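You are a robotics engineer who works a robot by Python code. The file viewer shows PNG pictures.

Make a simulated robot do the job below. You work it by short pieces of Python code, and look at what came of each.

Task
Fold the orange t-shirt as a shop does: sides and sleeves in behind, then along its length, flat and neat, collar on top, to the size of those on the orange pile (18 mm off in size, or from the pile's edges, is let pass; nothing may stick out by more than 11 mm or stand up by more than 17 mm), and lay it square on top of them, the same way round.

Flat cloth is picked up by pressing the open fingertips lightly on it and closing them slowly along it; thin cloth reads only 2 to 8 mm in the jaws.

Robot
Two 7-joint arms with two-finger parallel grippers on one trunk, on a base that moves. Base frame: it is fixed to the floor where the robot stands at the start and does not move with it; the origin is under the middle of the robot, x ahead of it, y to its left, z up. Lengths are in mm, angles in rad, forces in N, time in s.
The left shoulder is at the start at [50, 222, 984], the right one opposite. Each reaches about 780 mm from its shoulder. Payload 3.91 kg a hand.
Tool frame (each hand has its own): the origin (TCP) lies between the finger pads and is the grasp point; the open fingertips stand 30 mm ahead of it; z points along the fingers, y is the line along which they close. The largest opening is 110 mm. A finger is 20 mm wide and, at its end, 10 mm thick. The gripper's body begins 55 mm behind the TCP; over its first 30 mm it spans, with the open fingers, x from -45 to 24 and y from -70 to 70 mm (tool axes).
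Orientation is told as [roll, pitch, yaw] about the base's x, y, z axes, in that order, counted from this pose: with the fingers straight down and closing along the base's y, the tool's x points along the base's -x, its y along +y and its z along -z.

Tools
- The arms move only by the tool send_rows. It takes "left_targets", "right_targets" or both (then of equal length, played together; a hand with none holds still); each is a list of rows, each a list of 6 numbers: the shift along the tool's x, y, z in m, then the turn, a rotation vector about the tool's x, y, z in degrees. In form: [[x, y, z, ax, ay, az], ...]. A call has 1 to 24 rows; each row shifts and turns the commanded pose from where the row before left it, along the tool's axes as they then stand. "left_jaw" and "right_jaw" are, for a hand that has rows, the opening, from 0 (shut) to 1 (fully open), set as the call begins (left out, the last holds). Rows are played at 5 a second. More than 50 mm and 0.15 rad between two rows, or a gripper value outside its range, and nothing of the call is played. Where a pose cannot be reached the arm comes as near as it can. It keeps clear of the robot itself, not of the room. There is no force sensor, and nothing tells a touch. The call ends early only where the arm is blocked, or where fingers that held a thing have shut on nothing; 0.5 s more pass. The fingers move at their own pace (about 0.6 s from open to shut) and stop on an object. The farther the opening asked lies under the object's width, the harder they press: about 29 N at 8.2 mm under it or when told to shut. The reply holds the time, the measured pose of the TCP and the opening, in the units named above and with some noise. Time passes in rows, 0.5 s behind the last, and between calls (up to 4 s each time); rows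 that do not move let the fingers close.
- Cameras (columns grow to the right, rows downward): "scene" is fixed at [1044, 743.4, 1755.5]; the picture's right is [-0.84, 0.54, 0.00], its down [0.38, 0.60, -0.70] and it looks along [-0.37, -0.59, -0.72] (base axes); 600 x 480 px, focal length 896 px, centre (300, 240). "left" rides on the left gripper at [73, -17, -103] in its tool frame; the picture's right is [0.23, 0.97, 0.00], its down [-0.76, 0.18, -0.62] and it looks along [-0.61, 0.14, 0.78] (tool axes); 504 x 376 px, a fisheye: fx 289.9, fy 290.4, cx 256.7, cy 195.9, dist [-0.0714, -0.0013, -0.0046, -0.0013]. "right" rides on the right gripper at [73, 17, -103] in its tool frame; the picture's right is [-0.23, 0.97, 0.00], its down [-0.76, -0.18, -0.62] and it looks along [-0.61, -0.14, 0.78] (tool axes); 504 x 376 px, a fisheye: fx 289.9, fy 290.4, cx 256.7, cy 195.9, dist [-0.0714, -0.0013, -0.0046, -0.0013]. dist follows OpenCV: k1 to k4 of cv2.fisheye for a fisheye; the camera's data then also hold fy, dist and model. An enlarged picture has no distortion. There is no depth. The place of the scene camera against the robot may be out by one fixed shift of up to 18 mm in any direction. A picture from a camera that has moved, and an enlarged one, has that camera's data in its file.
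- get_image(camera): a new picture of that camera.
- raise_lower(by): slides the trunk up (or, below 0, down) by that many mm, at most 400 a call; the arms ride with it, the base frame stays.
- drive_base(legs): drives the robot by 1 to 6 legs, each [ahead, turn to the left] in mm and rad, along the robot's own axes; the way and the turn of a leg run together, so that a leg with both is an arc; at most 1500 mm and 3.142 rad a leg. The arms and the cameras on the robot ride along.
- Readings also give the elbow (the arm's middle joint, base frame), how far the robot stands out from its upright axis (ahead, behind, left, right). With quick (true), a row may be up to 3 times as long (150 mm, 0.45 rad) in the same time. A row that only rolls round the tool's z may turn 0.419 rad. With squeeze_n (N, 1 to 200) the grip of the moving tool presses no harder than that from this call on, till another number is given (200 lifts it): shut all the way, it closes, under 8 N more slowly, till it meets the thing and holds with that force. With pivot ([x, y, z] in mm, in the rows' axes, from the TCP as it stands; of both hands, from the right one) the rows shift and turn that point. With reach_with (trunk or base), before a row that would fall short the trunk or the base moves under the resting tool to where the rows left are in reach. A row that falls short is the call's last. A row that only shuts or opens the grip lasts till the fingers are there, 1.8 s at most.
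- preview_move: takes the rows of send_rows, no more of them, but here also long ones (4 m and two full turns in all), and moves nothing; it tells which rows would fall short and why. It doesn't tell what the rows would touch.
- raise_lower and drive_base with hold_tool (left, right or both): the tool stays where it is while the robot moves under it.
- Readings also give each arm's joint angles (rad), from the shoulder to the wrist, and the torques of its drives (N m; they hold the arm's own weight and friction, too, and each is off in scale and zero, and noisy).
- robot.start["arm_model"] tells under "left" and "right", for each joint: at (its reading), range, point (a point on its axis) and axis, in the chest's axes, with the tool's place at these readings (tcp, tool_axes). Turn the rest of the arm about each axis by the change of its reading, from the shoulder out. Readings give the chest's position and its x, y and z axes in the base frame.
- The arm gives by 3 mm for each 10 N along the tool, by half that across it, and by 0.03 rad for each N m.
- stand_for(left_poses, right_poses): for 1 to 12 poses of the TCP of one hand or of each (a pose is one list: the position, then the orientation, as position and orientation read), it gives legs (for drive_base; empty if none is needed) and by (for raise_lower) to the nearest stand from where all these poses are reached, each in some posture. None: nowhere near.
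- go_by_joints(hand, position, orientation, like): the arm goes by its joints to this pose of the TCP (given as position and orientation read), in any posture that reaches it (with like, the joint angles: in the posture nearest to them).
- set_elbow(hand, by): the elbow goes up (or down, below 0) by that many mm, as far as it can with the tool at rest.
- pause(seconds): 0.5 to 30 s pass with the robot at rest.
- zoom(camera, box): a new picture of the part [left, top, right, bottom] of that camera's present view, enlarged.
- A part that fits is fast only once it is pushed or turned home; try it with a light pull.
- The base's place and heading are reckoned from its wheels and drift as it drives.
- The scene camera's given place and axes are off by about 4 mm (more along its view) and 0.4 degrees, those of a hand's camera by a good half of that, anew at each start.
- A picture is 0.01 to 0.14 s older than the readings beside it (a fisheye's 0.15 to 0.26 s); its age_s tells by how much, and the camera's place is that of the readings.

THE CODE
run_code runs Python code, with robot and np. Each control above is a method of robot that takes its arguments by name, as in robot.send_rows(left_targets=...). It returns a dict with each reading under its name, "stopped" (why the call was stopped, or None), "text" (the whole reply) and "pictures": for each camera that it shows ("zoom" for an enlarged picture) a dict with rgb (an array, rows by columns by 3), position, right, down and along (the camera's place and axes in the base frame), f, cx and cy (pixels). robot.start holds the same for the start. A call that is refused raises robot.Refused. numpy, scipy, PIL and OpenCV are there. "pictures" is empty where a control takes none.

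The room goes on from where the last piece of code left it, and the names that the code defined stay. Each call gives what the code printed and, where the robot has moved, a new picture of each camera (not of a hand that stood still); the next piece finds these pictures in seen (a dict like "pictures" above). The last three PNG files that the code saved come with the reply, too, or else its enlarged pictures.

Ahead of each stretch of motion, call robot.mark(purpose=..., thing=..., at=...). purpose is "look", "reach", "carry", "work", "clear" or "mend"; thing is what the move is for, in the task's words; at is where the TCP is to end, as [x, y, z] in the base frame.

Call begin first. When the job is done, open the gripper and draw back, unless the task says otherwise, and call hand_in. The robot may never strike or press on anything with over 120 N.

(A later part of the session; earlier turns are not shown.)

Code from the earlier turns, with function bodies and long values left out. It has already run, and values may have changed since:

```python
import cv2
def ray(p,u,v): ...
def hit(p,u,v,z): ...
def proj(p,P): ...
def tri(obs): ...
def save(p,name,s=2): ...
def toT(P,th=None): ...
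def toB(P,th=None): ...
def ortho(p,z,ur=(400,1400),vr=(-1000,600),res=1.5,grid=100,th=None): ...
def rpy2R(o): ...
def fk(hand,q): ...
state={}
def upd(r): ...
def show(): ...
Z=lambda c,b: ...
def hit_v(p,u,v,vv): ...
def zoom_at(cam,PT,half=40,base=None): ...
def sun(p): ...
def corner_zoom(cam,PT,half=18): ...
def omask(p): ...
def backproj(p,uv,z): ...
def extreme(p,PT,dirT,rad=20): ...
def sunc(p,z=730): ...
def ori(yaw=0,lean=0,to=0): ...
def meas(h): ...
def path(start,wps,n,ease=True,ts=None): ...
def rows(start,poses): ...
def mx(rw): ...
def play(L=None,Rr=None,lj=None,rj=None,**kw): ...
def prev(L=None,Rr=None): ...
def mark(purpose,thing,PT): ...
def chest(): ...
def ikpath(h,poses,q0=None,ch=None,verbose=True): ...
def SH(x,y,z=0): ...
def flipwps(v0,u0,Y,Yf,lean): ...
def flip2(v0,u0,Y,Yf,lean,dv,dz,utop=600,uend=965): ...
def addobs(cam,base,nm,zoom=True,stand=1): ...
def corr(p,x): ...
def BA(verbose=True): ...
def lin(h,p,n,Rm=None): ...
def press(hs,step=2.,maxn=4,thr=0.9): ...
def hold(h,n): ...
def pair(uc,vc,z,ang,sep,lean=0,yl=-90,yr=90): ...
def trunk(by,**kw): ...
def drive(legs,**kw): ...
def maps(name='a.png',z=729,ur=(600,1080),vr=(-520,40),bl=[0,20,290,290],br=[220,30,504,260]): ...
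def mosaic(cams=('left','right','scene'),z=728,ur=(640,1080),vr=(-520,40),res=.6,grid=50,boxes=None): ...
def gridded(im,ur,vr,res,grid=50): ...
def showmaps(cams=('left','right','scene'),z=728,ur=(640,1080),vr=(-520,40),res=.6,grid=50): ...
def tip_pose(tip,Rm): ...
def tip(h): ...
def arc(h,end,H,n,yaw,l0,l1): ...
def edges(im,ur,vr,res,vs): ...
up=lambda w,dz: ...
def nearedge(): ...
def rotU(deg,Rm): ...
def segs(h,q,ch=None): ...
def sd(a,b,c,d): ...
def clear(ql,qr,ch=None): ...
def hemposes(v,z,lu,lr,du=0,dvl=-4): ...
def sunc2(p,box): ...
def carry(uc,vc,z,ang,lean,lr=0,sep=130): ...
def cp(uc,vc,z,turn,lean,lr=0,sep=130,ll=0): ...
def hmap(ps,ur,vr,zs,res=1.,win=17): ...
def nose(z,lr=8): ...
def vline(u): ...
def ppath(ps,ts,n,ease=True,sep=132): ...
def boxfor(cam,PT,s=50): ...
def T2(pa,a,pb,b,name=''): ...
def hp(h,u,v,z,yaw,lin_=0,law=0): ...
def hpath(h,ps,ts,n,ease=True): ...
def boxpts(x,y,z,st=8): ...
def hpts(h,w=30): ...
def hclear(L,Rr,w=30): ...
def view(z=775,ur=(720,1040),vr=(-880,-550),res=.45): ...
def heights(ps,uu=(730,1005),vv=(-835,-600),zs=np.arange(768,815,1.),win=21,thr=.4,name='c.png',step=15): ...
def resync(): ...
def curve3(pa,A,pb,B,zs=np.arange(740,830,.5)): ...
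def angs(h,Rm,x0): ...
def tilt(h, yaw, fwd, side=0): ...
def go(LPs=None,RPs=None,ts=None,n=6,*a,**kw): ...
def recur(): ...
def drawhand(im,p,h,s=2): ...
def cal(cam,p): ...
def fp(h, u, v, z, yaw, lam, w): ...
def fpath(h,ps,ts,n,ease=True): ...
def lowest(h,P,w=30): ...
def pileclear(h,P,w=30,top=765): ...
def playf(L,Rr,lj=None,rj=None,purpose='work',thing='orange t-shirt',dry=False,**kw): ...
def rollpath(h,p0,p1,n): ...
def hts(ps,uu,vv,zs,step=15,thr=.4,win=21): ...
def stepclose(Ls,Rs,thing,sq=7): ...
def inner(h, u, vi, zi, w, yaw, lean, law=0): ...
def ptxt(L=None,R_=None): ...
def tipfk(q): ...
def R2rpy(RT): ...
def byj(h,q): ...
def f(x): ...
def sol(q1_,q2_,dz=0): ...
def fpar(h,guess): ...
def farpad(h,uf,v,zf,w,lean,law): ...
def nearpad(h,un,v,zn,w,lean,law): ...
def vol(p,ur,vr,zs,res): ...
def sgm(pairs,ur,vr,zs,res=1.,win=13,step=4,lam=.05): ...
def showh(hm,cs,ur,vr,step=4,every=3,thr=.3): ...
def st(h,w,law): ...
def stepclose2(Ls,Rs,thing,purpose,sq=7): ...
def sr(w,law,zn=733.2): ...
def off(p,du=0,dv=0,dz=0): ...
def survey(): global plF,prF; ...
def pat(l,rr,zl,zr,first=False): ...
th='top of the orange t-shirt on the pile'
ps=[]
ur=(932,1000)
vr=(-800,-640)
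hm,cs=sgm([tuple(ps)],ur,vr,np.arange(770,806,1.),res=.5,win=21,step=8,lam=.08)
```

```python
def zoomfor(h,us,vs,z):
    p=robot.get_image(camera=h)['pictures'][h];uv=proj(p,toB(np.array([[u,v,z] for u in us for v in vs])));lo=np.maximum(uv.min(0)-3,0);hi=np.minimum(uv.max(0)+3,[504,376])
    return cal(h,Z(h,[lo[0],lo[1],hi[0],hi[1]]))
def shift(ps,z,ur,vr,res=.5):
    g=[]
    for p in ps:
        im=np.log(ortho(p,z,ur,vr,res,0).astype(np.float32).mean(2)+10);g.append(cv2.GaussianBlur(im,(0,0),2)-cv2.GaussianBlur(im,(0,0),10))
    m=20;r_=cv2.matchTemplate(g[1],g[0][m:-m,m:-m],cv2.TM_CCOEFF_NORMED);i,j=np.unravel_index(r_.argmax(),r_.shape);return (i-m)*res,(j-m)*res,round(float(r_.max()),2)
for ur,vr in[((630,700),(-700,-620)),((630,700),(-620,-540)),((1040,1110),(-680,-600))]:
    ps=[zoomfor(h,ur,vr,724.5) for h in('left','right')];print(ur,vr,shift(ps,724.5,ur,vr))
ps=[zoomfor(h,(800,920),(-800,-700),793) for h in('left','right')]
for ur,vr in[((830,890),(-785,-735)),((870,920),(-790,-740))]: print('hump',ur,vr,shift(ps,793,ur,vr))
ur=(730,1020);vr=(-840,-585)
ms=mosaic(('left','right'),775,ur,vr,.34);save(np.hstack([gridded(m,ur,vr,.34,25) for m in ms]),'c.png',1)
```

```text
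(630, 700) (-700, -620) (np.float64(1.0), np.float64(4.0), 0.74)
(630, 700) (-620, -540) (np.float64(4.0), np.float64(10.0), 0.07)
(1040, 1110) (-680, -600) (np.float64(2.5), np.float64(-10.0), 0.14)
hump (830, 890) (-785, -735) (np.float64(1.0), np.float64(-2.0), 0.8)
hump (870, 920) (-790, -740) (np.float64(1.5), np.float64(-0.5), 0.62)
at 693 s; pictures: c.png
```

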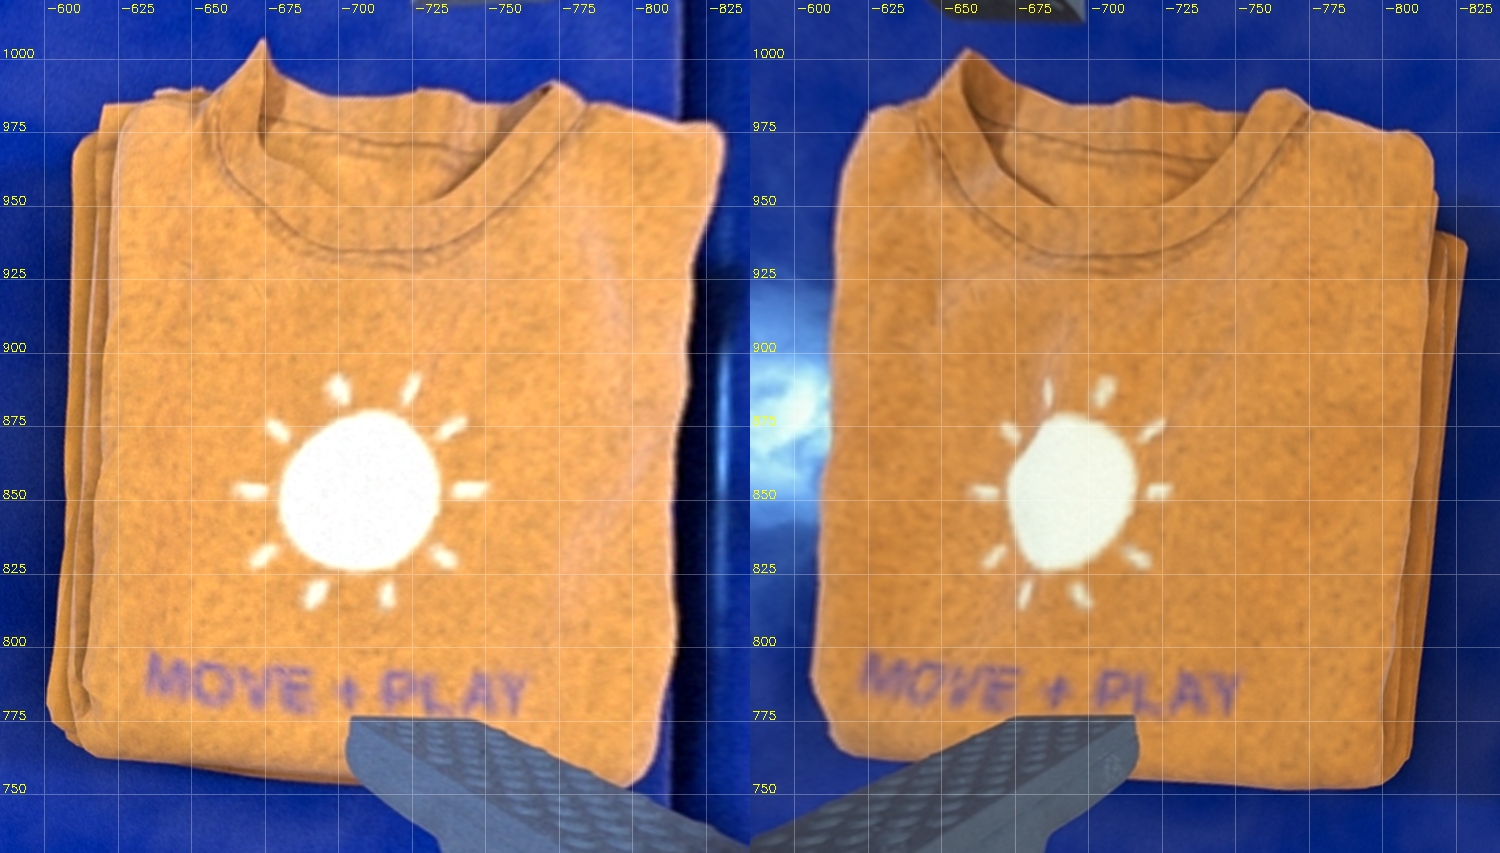

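```python
r=go([[720,-610,945,-90,6,18]],[[720,-800,945,90,4,18]],n=8,lj=110,rj=110,purpose='clear',thing='orange t-shirt on the pile')
r=upd(robot.pause(seconds=3))
hm,cs=survey()
v_=hm[(cs>.45)];print('top median',np.median(v_),'p99',np.percentile(v_,99))
```

```text
left max step (np.float64(23.2), np.float64(0.029)) right max step (np.float64(23.2), np.float64(0.029)) hand clearance 61
every row is in reach
left T [ 710.6 -606.5  974.2] err [-0.2  0.4  0.8] ang 0.2 w 109.9 tq [10.02, 1.8, 5.97, -2.64, -0.17, -0.03, 0.01]
right T [ 708.2 -802.2  973.8] err [-2.5 -0.1  0.3] ang 0.22 w 109.6 tq [4.54, -4.86, 5.21, -3.17, -0.31, 0.1, -0.08]
    -600 -612 -624 -636 -648 -660 -672 -684 -696 -708 -720 -732 -744 -756 -768 -780 -792 -804 -816
1012    .    .    .    .    .    .    .    .    .    .    .    .    .    .    .    .    .    .    .
1000    .    .    .    .    .    .    .    .    .  764    .    .    .    .    .    .    .    .    .
988    .    .    .    .    .  766  768    .  766    .  771  771    .  766  764  770    .  765    .
976    .    .    .  771  764  766    .    .  771  764  779  779    .  774  773    .  776  776    .
964    .    .    .  785  785  782  765  765  793    .    .  787  781  782  782  784  783  773    .
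952    .  768  767  789  781  785    .  792  794  783  783  779  781  781  782  782  784  787    .
940    .    .  769  786  787  785  786  785  797  786  798  777  780  781  773    .  775  778    .
928    .    .  771  786    .  782  786  788  798  804  798  781  781    .  782  782  784  784    .
916    .    .  773  786  777    .    .  770  798  798  769  782  782  773    .  792    .  771    .
904    .    .  779  785  784  777  784  781  796  799  791  773  789  772  793  800  772  773    .
892    .    .  777    .  775  780  781  782  795  791  790  788  788  786  794  791  789  781  777
880    .    .    .  785  782  780  780  783  787  792  790  788  789  785  794    .  790  771  770
868    .    .  767  785  781  780  780  781  783  793  790  789  793  794  794  794  788  781    .
856    .  768  772  785  782  779  781  781  786  794  790  791  794  794  794  791  785  781    .
844    .    .  788  786  782  780  781  781  779  791  791  791  793  794  793  789  783  779    .
832    .    .  788  786  781  780  780  783  790  792  792  792  793  794  791  786  784  782  764
820    .    .  787  785  780  780  781  786  790  792  790  790  791  792  789  786  786    .  772
808    .  767  786  784  781  780  782  786  787  787  787  789  789  788  786  785  788  781  772
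796    .  767  787  785    .    .  785  787  786  785  786  788  788  786  785  786  789  766  772
784    .    .  786  786  779  789  789  789  788  786  787  787  786  786  785  786  789    .    .
772    .    .    .  784  779  789  791  790  789  788  788  788  786  786  785  787  788    .    .
760    .  779    .    .  779  787  788  787  788  787  788  786  785  785  786  786    .    .    .
748  798    .    .    .    .    .  794  814  814  810  801  796  797  802  801    .    .  768    .
top median 786.0 p99 809.0
at 698 s; pictures: scene, right, left, c.png
```

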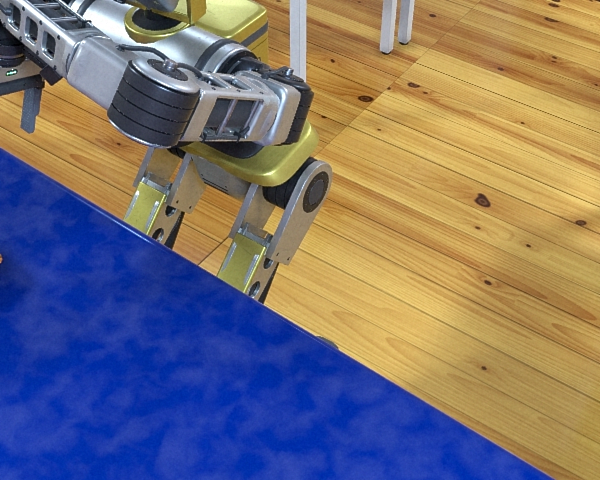

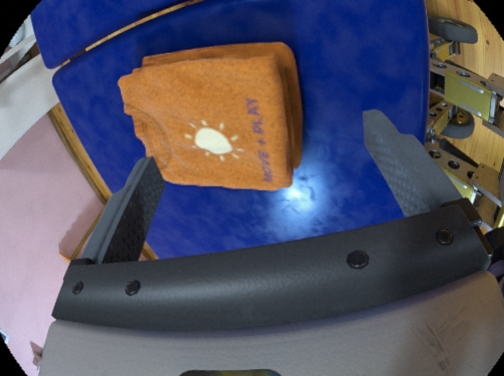

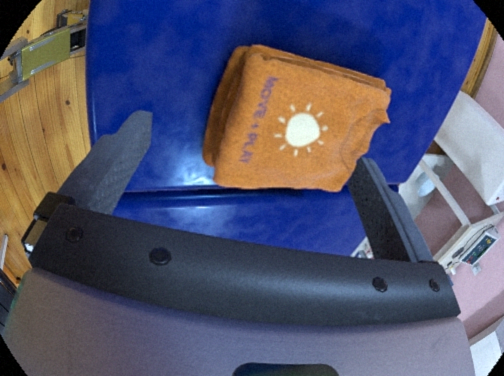

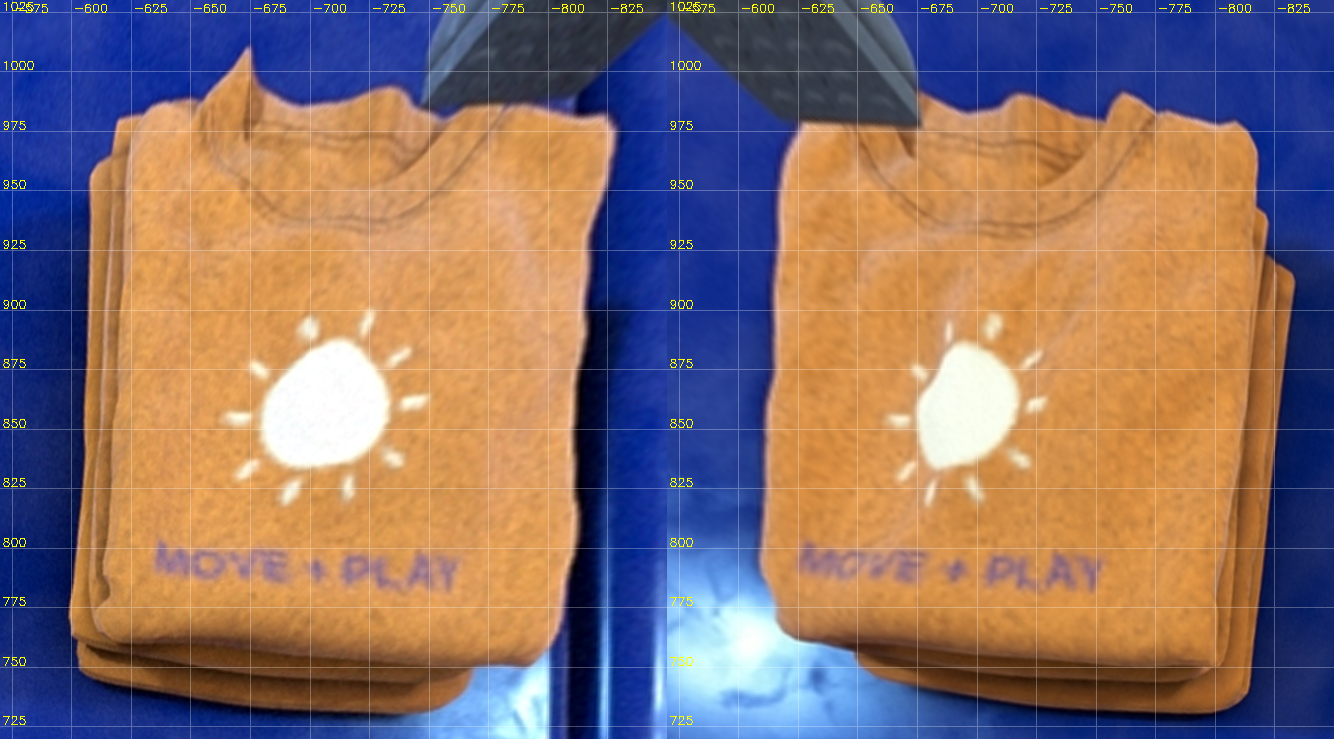

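```python
r = robot.get_image(camera="scene")
from PIL import Image
im = r["pictures"]["scene"]["rgb"]
Image.fromarray(im).resize((1200,960), Image.LANCZOS).save("final_scene.png")
print(r["text"][:1500])
```

```text
taken
at 698 s; pictures: final_scene.png
```

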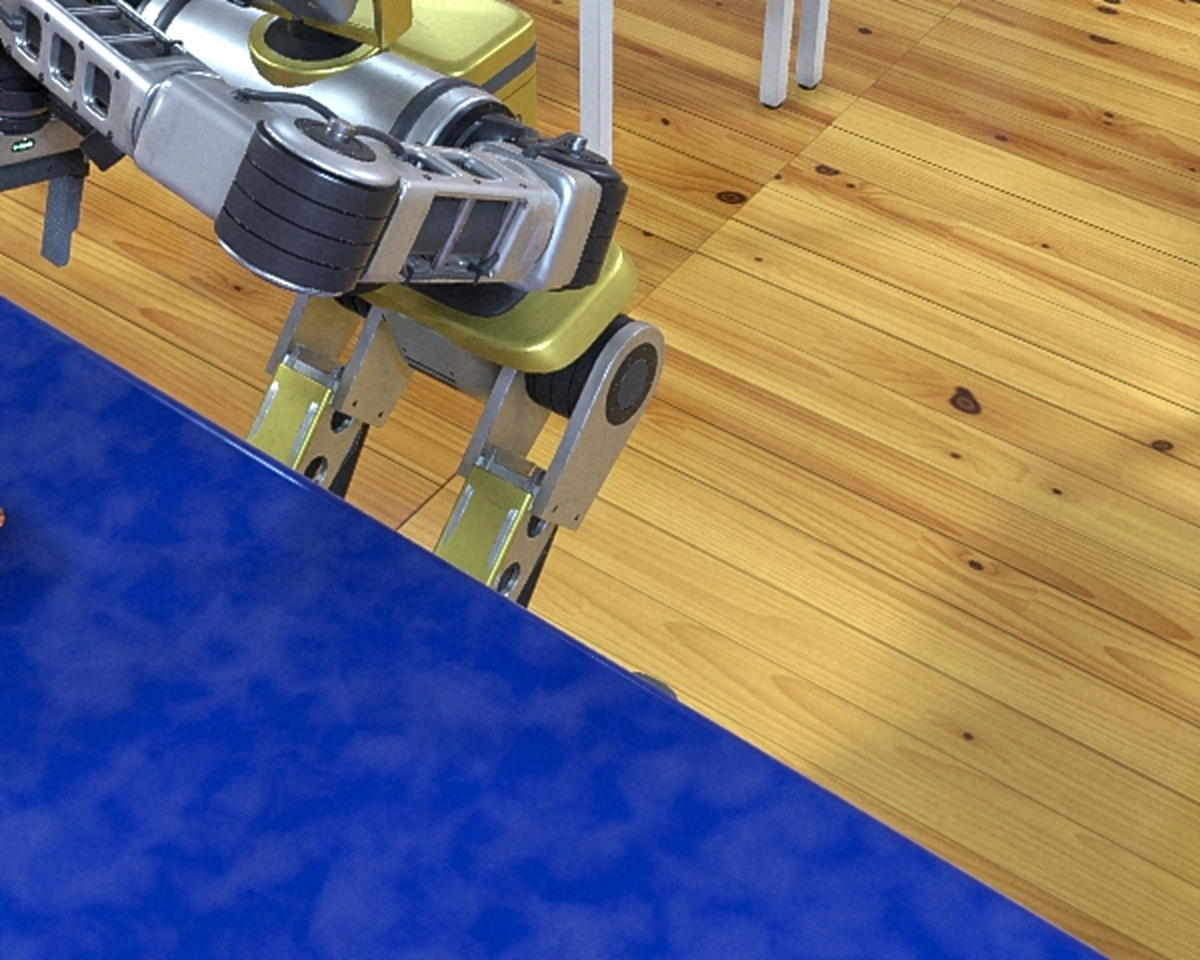

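```python
a = robot.get_image(camera="left")["pictures"]["left"]["rgb"]
b = robot.get_image(camera="right")["pictures"]["right"]["rgb"]
Image.fromarray(np.hstack([a,b])).resize((2016,752), Image.LANCZOS).save("final_hands.png")
```

```text
at 698 s; pictures: none, as the robot has not moved
```

View /final_hands.png

```text
The path /final_hands.png does not exist. Please provide a valid path.
```

```python
import os
print(os.getcwd(), a.shape, b.shape)
Image.fromarray(np.hstack([a,b])).resize((1512,564), Image.LANCZOS).save("final_hands2.png")
print(os.path.abspath("final_hands2.png"))
```

```text
/workdir/runs/start0 (376, 504, 3) (376, 504, 3)
/workdir/runs/start0/final_hands2.png
at 698 s; pictures: final_hands2.png
```

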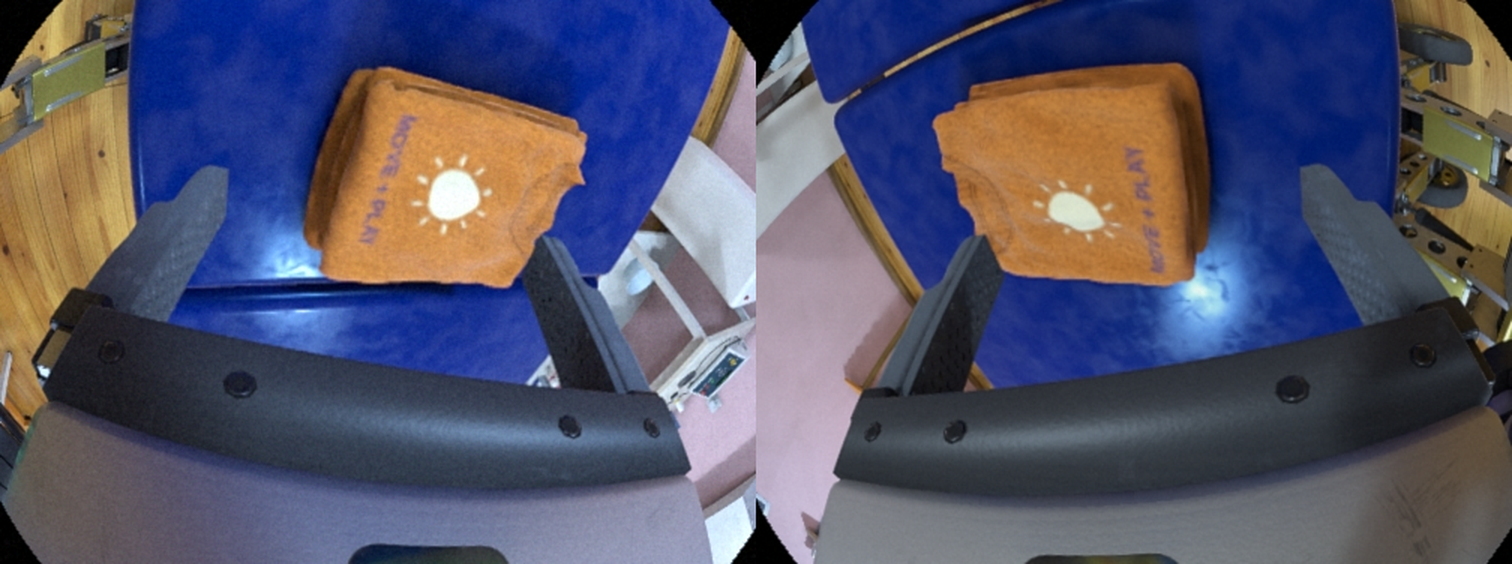

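Request:
hand_in()

```text
Handed in.
```

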